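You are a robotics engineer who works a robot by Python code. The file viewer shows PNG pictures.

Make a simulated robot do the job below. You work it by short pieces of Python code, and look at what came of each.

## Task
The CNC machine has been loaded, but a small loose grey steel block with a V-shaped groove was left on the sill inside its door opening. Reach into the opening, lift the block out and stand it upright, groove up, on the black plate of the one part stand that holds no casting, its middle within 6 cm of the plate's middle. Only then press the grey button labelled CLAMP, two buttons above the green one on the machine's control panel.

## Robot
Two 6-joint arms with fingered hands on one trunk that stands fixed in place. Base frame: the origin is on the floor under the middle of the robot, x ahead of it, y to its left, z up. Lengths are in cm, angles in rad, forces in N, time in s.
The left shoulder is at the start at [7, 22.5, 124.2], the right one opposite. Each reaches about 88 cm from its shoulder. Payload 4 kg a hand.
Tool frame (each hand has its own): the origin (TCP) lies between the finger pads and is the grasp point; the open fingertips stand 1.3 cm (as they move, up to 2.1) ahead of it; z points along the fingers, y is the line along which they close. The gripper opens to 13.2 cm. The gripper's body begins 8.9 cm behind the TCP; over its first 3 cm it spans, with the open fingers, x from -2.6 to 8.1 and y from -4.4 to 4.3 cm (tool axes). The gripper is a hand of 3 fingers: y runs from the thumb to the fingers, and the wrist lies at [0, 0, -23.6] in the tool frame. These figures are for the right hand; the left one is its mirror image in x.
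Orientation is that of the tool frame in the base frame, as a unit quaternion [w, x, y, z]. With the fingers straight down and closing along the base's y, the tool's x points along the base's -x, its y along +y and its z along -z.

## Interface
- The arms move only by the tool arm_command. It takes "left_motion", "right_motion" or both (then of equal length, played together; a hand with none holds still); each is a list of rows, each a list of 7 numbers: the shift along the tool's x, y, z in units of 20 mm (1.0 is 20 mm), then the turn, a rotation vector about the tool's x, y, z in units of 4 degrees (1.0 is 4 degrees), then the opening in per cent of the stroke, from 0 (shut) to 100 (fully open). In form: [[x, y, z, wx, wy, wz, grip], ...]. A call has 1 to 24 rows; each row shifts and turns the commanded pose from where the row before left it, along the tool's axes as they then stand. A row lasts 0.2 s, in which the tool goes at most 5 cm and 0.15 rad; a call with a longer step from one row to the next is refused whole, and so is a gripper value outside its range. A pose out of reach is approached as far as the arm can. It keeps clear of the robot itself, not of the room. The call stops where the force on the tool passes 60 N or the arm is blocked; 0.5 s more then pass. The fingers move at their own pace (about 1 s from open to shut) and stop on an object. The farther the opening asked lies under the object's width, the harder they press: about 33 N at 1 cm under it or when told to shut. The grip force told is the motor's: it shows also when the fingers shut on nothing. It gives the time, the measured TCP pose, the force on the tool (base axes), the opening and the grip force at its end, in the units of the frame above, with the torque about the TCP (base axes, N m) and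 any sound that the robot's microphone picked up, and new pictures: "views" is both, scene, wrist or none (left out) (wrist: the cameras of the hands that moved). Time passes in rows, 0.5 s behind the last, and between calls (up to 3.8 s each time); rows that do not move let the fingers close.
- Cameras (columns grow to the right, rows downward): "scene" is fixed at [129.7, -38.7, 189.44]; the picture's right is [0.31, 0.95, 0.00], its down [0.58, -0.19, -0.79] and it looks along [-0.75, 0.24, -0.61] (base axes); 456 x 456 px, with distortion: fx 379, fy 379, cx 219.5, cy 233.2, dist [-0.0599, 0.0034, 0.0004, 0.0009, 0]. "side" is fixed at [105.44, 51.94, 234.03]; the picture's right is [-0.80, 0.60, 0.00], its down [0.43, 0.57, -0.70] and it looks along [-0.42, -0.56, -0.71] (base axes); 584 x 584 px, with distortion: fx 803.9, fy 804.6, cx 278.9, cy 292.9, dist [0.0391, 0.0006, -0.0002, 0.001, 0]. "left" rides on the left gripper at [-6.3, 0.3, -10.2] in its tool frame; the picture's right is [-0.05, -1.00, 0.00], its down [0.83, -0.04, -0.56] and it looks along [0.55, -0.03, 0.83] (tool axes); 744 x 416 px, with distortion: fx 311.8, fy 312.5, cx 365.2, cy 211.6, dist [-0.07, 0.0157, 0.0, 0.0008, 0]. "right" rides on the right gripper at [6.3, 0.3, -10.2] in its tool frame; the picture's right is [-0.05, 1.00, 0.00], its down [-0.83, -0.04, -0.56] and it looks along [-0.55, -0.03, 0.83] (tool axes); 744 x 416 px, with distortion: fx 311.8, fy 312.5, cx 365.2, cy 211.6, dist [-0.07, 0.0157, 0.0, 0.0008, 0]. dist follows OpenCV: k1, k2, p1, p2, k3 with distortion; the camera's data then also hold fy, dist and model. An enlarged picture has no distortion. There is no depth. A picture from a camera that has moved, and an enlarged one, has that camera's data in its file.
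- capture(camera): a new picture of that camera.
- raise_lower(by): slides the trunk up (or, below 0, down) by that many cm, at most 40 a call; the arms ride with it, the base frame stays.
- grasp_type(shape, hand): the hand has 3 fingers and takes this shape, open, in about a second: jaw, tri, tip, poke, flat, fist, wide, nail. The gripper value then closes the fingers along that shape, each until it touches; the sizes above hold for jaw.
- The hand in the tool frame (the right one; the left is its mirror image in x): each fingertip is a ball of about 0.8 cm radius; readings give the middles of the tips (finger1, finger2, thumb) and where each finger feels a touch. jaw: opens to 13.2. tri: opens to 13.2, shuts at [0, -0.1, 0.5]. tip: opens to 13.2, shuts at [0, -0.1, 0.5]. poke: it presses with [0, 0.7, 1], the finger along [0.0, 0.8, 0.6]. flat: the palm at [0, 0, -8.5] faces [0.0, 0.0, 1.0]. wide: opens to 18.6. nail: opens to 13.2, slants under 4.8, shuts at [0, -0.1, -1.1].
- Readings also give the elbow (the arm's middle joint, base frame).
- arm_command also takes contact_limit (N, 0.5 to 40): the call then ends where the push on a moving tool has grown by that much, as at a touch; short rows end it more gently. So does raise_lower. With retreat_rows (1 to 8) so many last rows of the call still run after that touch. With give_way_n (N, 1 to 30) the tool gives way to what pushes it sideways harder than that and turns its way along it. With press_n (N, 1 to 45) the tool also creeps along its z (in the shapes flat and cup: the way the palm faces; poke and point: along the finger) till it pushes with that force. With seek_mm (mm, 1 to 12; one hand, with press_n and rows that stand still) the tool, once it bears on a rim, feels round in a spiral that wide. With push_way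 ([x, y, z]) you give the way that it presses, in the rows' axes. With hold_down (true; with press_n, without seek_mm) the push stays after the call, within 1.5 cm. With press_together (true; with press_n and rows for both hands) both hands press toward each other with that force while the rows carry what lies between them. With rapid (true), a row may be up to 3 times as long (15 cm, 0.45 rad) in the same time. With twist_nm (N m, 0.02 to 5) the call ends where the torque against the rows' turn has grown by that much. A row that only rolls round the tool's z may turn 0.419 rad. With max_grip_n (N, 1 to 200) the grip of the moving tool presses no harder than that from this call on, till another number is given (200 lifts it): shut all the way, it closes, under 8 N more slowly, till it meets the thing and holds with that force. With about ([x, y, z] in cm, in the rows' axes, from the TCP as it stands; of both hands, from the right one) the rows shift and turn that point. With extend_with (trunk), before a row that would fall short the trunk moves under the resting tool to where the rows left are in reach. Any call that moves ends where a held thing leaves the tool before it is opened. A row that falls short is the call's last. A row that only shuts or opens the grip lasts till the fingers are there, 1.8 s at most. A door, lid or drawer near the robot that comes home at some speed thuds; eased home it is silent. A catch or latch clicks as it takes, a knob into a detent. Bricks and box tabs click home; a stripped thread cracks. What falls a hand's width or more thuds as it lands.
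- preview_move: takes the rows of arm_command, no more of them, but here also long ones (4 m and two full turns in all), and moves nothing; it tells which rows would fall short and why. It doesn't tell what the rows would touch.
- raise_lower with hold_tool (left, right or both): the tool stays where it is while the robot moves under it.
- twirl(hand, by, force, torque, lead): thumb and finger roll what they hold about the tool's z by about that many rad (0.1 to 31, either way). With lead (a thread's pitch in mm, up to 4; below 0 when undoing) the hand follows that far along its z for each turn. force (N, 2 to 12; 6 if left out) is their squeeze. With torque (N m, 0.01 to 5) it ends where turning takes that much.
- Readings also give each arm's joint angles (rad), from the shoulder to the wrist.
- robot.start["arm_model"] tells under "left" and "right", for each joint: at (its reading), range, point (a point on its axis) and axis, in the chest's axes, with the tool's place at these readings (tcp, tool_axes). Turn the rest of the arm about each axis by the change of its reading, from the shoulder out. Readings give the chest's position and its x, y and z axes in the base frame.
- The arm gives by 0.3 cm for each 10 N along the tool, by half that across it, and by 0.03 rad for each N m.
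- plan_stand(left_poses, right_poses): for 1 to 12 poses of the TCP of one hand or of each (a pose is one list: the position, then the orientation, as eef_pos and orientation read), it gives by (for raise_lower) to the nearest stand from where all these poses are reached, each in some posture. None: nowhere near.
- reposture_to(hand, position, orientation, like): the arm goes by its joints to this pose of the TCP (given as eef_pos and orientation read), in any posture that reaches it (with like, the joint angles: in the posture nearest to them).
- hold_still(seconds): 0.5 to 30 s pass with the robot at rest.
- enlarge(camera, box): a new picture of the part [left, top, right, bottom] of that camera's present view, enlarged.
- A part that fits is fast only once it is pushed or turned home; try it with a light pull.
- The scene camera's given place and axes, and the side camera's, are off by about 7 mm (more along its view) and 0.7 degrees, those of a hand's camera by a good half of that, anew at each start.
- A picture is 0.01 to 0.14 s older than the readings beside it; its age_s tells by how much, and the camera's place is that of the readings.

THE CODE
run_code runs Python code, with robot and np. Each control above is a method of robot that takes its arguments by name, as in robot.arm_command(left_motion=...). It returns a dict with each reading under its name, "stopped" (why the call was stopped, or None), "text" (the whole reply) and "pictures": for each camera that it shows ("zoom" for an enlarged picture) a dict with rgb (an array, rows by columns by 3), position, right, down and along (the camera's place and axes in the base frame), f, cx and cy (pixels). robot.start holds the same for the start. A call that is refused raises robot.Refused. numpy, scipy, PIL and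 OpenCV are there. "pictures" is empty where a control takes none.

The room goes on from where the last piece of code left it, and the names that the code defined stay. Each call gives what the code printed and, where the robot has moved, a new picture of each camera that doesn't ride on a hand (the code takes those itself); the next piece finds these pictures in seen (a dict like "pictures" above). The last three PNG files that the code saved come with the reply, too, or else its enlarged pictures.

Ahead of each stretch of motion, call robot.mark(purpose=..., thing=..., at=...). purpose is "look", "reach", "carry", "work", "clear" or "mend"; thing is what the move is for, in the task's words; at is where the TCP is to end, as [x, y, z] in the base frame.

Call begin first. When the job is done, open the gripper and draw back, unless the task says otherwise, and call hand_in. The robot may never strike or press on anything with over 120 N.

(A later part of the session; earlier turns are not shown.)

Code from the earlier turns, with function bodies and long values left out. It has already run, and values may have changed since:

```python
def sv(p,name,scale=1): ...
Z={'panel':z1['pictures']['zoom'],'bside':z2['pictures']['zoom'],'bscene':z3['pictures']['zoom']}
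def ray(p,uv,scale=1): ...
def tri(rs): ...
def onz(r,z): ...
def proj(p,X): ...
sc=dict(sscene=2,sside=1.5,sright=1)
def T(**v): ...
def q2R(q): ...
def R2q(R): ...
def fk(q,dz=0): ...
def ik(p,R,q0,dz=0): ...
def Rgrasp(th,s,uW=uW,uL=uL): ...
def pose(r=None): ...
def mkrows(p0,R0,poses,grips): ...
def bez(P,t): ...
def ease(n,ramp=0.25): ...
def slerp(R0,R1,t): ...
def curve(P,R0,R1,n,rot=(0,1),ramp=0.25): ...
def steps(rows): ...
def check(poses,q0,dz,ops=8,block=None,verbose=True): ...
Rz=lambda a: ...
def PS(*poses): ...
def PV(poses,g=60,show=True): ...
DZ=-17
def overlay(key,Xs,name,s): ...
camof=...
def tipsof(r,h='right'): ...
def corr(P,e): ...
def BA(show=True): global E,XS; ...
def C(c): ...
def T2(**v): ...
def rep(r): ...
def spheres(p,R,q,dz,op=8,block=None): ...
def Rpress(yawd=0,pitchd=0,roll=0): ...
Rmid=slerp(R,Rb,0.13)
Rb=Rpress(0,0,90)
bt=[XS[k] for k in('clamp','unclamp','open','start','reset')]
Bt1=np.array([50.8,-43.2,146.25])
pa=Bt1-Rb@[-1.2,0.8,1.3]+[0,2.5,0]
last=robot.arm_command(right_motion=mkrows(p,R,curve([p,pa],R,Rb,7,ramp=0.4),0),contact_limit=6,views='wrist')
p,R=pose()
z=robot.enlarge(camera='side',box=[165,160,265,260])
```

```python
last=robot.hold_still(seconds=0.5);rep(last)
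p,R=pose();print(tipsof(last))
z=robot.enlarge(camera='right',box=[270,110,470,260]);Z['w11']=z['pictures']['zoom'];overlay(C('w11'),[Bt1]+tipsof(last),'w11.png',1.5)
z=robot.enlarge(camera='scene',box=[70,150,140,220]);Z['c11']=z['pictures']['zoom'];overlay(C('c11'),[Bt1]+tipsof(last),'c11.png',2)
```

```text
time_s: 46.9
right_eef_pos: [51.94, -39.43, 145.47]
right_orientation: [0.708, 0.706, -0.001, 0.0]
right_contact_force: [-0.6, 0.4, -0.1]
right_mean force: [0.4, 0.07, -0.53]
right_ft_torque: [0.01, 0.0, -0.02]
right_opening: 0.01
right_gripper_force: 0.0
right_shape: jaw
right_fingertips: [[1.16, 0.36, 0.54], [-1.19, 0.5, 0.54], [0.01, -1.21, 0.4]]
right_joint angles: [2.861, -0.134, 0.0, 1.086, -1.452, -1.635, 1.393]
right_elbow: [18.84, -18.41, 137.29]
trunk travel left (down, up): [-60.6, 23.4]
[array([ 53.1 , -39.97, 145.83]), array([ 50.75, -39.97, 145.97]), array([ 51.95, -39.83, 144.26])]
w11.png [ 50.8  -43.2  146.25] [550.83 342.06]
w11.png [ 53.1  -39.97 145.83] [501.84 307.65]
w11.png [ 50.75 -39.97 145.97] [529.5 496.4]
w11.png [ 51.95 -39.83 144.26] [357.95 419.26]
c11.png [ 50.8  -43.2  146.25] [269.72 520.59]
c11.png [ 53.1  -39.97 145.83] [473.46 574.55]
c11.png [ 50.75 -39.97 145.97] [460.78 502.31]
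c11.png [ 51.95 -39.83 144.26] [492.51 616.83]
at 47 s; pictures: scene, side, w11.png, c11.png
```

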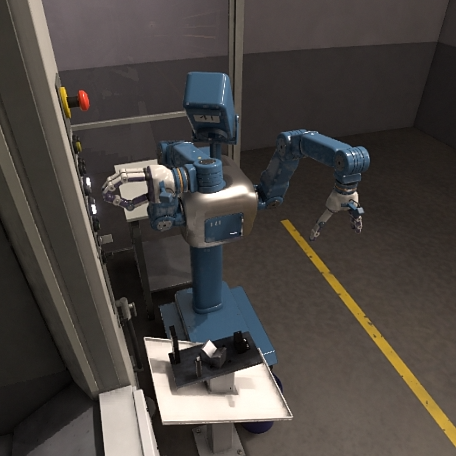

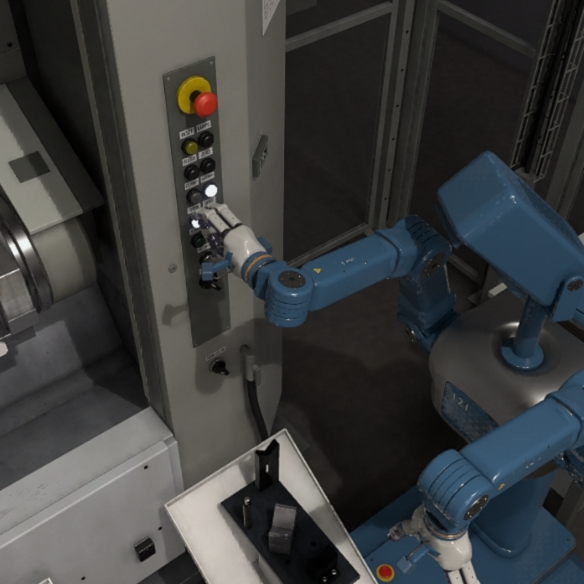

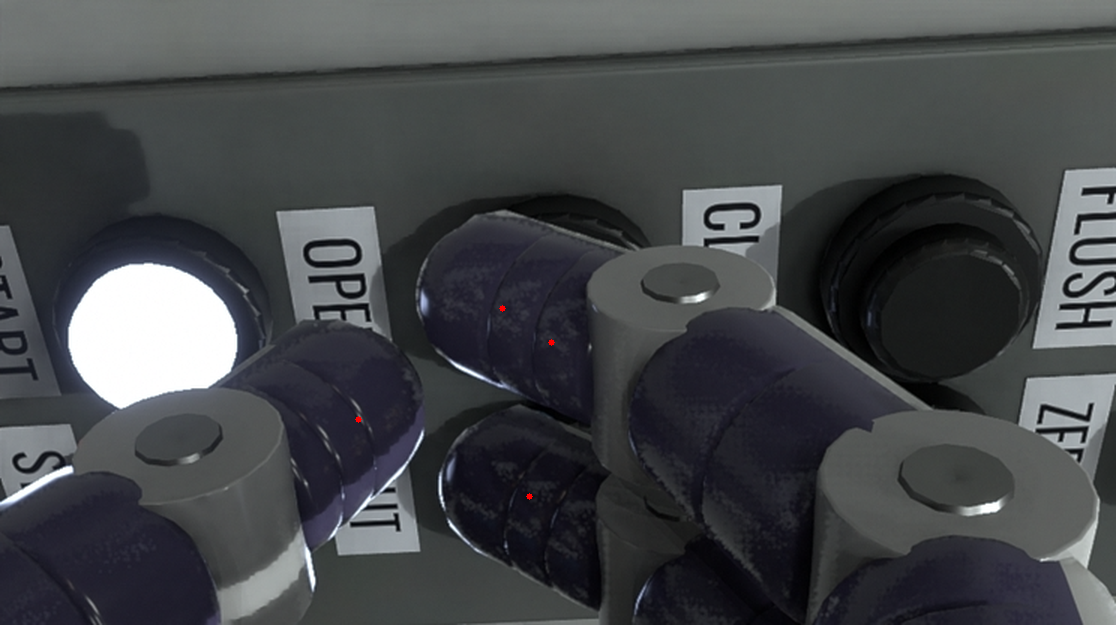

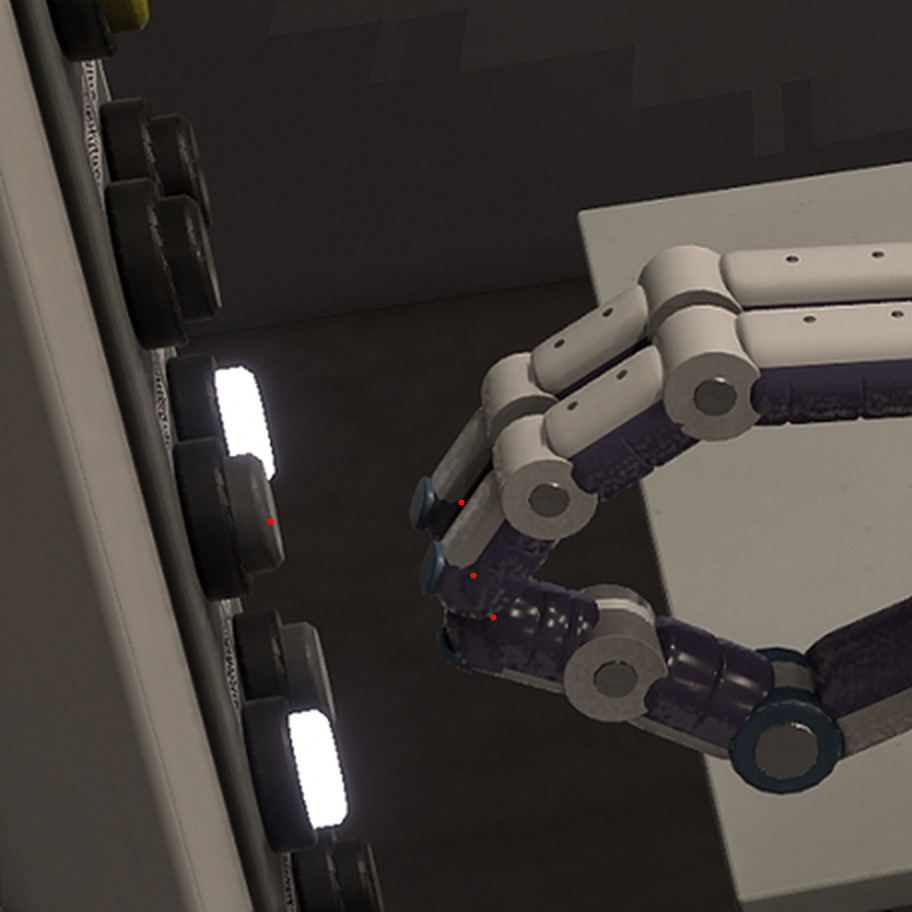

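```python
p,R=pose()
lat=np.array([0.1,0,0.36])
ds=[0.5,1.1,1.6,2.0]+list(2.0+0.15*np.arange(1,11))
ps=[(p+lat*min(1,(i+1)/3)-np.array([0,d,0]),R) for i,d in enumerate(ds)]
rows7=mkrows(p,R,ps,0)+[[0,0,0,0,0,0,0],[0,0,-0.4,0,0,0,0],[0,0,-0.7,0,0,0,0],[0,0,-0.6,0,0,0,0],[0,0,-0.3,0,0,0,0]]
pv=robot.preview_move(right_motion=rows7)['text'];print(pv)
if pv.startswith('every row'):
    robot.mark(purpose='work',thing='grey CLAMP button',at=[float(a) for a in p+lat-[0,2.9,0]])
    last=robot.arm_command(right_motion=rows7,contact_limit=14,retreat_rows=5,views='wrist');rep(last)
    sv(last['pictures']['right'],'w12.png',1.5)
    z=robot.enlarge(camera='side',box=[150,110,290,290]);sv(z['pictures']['zoom'],'s12.png',1.5)
```

```text
every row is in reach
right fingertips at the last pose, as now bent (base frame): [[53.2, -39.4, 146.2], [50.8, -39.4, 146.2], [52.0, -39.3, 144.6]]
time_s: 52.0
right_eef_pos: [52.13, -38.98, 145.7]
right_orientation: [0.708, 0.706, -0.001, 0.0]
right_contact_force: [0.6, -1.0, -0.2]
right_ft_torque: [0.03, -0.01, -0.01]
right_opening: 0.01
right_gripper_force: 33.3
right_shape: jaw
right_fingertips: [[1.2, -0.29, 0.18], [-1.21, -0.34, 0.19], [0.03, 0.03, -0.01]]
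right_joint angles: [2.85, -0.143, 0.0, 1.059, -1.447, -1.642, 1.375]
right_elbow: [19.08, -17.73, 136.94]
right joints allow a turn about the tool's z of: [1.571, -4.363]
trunk travel left (down, up): [-60.6, 23.4]
heard: click
at 52 s; pictures: scene, side, w12.png, s12.png
```

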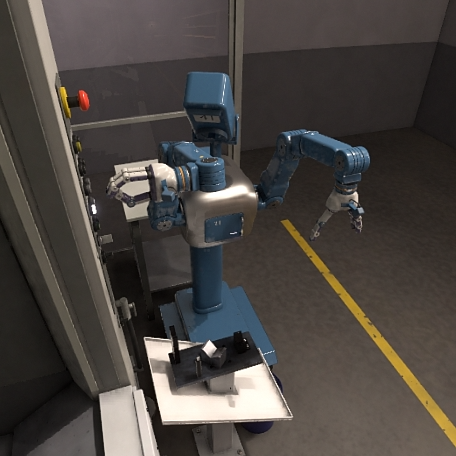

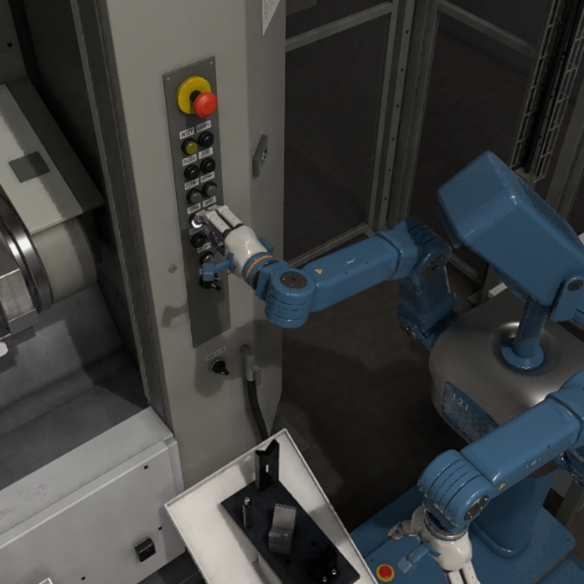

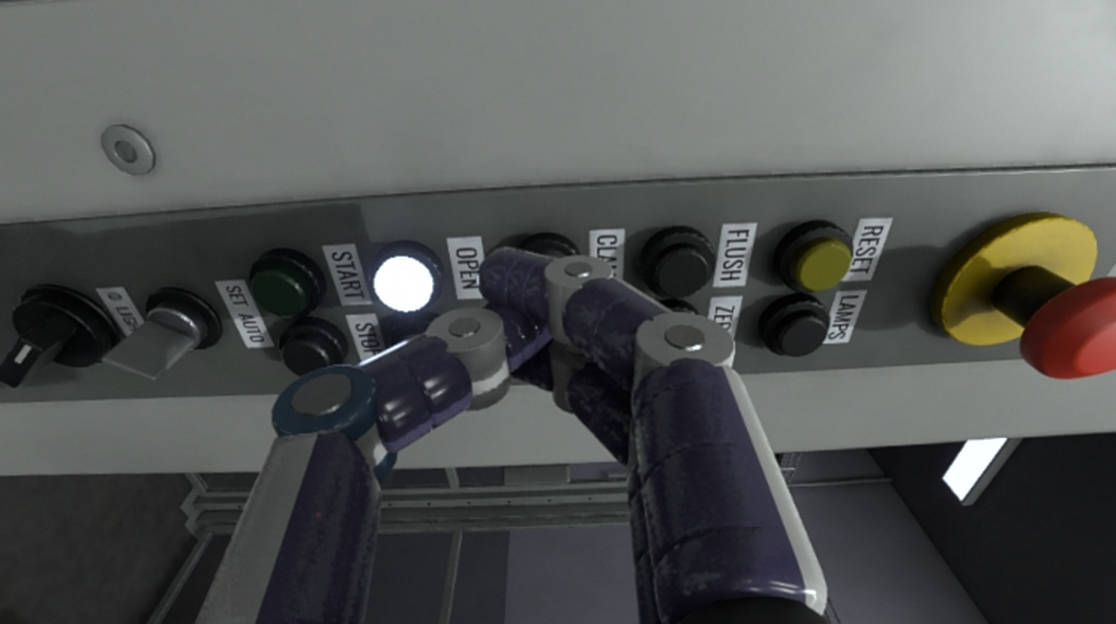

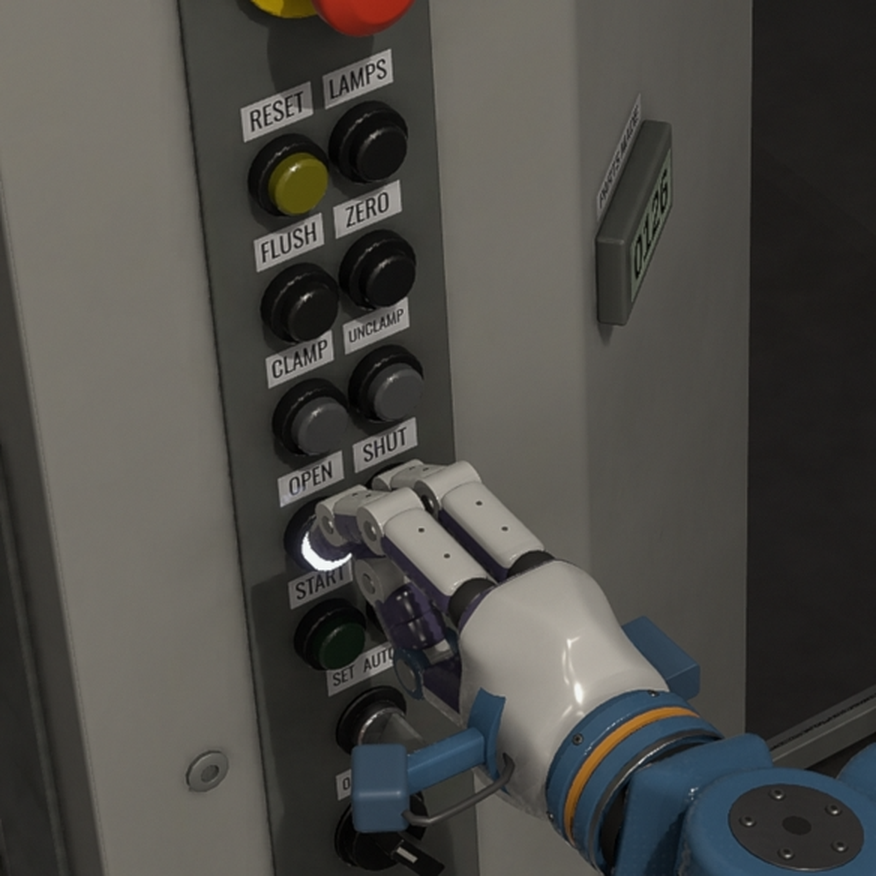

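```python
p,R=pose()
ok=None
for pe,f in (([56,-27,136],0.4),([56,-29,136],0.4),([56,-29,134],0.55)):
    pe=np.array(pe,float);Re=slerp(R,Rmid,f)
    path8=curve([p,p+[1,5,-1],pe],R,Re,10,rot=(0.1,1),ramp=0.3)
    rows8=mkrows(p,R,path8,np.r_[0,10,30,50,70,90,100,100,100,100])
    pv=robot.preview_move(right_motion=rows8)['text'];print(steps(rows8),pv[:200])
    check(path8,last['right_joint angles'],DZ,np.r_[0,10,30,50,70,90,100,100,100,100]*0.132)
    if pv.startswith('every row') and steps(rows8)[1]<0.149: ok=1;break
if ok:
    robot.mark(purpose='clear',thing='grey CLAMP button',at=[float(a) for a in pe])
    last=robot.arm_command(right_motion=rows8);rep(last)
    z=robot.enlarge(camera='side',box=[130,60,310,310]);sv(z['pictures']['zoom'],'s13.png',1.5)
    z=robot.enlarge(camera='scene',box=[165,315,265,415]);sv(z['pictures']['zoom'],'c13.png',2)
```

```text
(np.float64(2.3071553243877396), np.float64(0.09690769952716718)) right hand would fall short: row 8, 9 (row 8: joint 5 at its end (1 is at the shoulder); short by 1.5 cm and 0.07 rad; no clear posture reaches the last pose from here; it does with the tool turned by
row 8 ik err 0.4930328826598103
row 9 ik err 0.632726287674684
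{'pillar': (5.3, 'tip', 0)}
q end [ 2.51 -0.28  0.    0.5  -1.07 -2.01  0.84] min [ 2.5  -0.28  0.    0.47 -1.44 -2.01  0.84] max [ 2.85 -0.15  0.    1.05 -1.07 -1.64  1.38] max step 0.12212224734317856
(np.float64(2.117367116431382), np.float64(0.09690769952716718)) right hand would fall short: row 9 (row 9: joint 5 at its end (1 is at the shoulder); short by 1.1 cm and 0.052 rad; the last pose is in reach with the trunk moved by 5.0 cm; with extend_with the robo
row 9 ik err 0.15513414476447984
{'pillar': (5.3, 'tip', 0)}
q end [ 2.49 -0.25  0.    0.48 -1.1  -2.01  0.82] min [ 2.49 -0.25  0.    0.47 -1.45 -2.01  0.82] max [ 2.85 -0.15  0.    1.05 -1.1  -1.64  1.38] max step 0.10047941468210342
(np.float64(2.331565176268402), np.float64(0.13324808684985492)) right hand would fall short: row 7, 8, 9 (row 7: joint 5 at its end (1 is at the shoulder); short by 1.1 cm and 0.07 rad; the last pose is in reach with the trunk moved by 10.0 cm; with extend_with th
row 6 ik err 0.13993341257132105
row 7 ik err 0.9754716845144239
row 8 ik err 1.4718359570381643
row 9 ik err 1.6364239409941426
{'pillar': (5.3, 'tip', 0)}
q end [ 2.54 -0.23  0.    0.57 -0.98 -2.01  0.73] min [ 2.51 -0.23  0.    0.47 -1.44 -2.01  0.73] max [ 2.85 -0.15  0.    1.05 -0.98 -1.64  1.38] max step 0.1427505134610642
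at 52 s; pictures: scene, side
```

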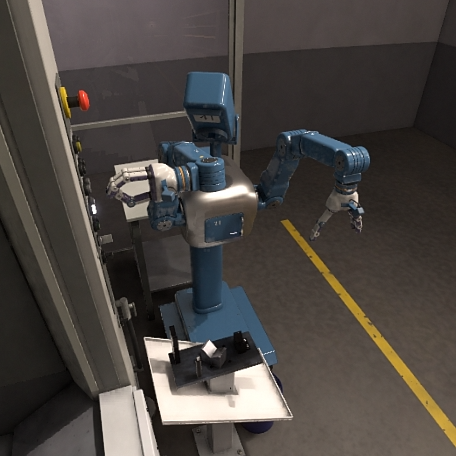

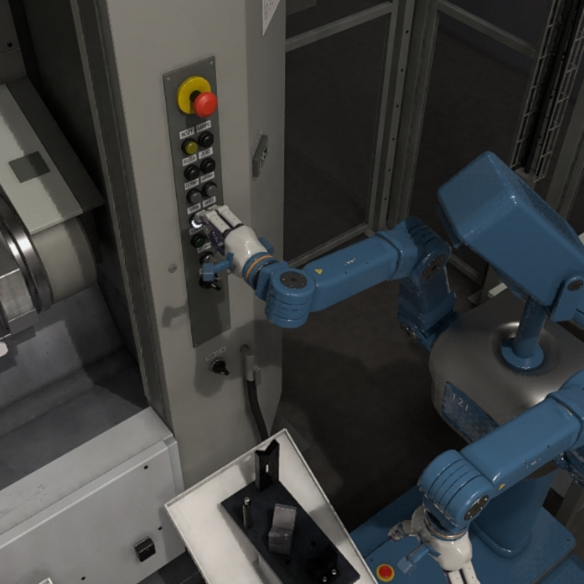

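```python
p,R=pose();ok=None
gs=np.r_[0,10,30,50,70,90,100,100,100,100]
for w,yw,pt in (([53,-10,141],25,10),([53,-11.5,141],30,10),([53,-13,142],35,10)):
    Re=Rpress(yw,pt,90);pe=np.array(w,float)+23.6*Re[:,2]
    path8=curve([p,p+[1,5,-1],pe],R,Re,10,rot=(0.1,1),ramp=0.3)
    rows8=mkrows(p,R,path8,gs)
    pv=robot.preview_move(right_motion=rows8)['text'];print(pe,steps(rows8),pv[:200])
    check(path8,last['right_joint angles'],DZ,gs*0.132)
    if pv.startswith('every row') and steps(rows8)[1]<0.149: ok=1;break
if ok:
    robot.mark(purpose='clear',thing='grey CLAMP button',at=[float(a) for a in pe])
    last=robot.arm_command(right_motion=rows8);rep(last)
    z=robot.enlarge(camera='side',box=[130,60,310,310]);sv(z['pictures']['zoom'],'s13.png',1.5)
    z=robot.enlarge(camera='scene',box=[165,315,265,415]);sv(z['pictures']['zoom'],'c13.png',2)
```

```text
[ 62.82 -31.06 136.9 ] (np.float64(2.3681676432807186), np.float64(0.07490399493838704)) every row is in reach
right fingertips at the last pose, as now bent (base frame): [[63.8, -30.5, 136.7], [61.7, -31.5, 136.6], [62.7, -30.9, 137.1]]
{'pillar': (5.3, 'tip', 0)}
q end [ 2.84 -0.26  0.    1.15 -1.11 -1.26  1.43] min [ 2.83 -0.26  0.    1.04 -1.44 -1.66  1.38] max [ 2.85 -0.15  0.    1.15 -1.11 -1.26  1.43] max step 0.06895950485085711
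time_s: 54.5
right_eef_pos: [62.84, -30.78, 136.96]
right_orientation: [0.627, 0.748, 0.166, 0.14]
right_contact_force: [0.2, 1.4, -0.5]
right_ft_torque: [-0.01, 0.03, 0.0]
right_opening: 13.09
right_gripper_force: 0.0
right_shape: jaw
right_fingertips: [[1.15, 7.46, 0.48], [-1.16, 7.44, 0.48], [0.05, -7.51, 0.42]]
right_joint angles: [2.84, -0.269, 0.0, 1.161, -1.107, -1.26, 1.435]
right_elbow: [19.06, -13.85, 136.07]
right joints allow a turn about the tool's z of: [1.571, -4.363]
trunk travel left (down, up): [-60.6, 23.4]
at 55 s; pictures: scene, side, s13.png, c13.png
```

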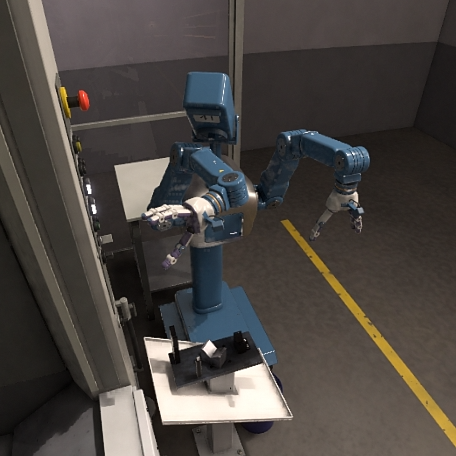

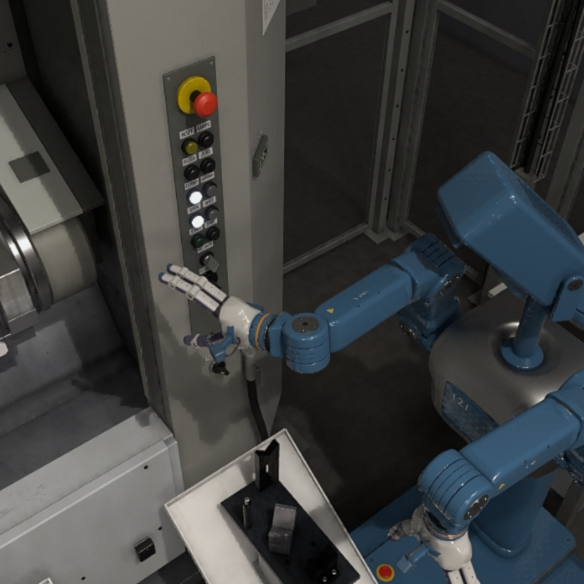

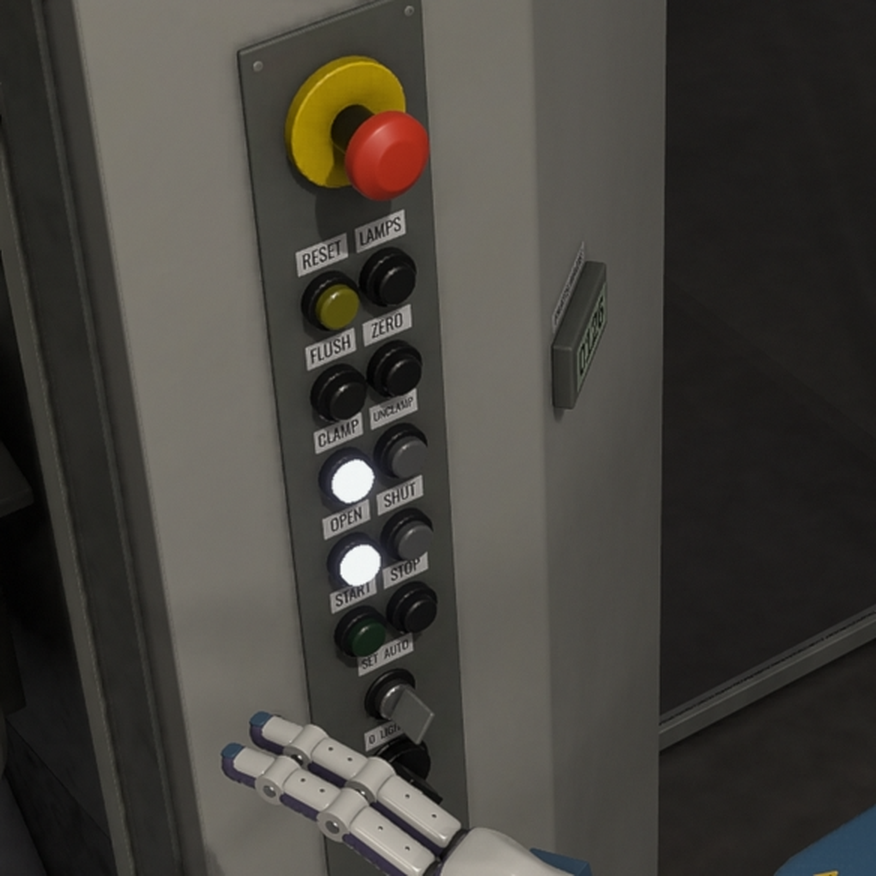

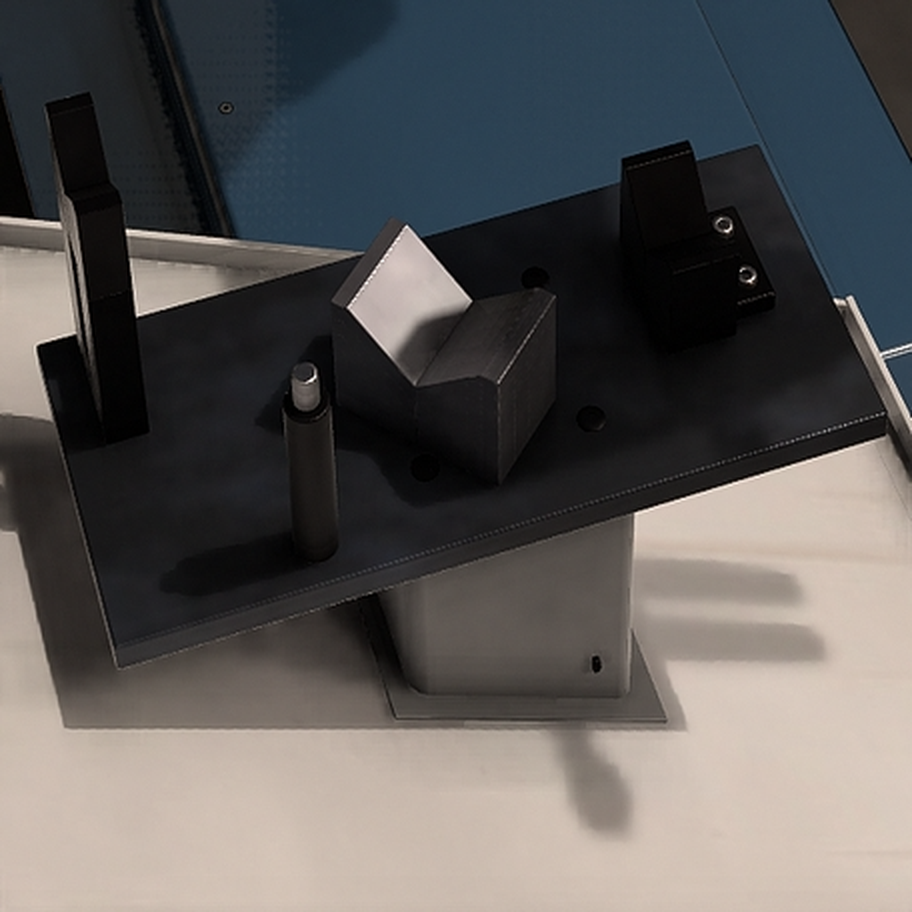

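Request:
hand_in()

```text
Handed in.
```

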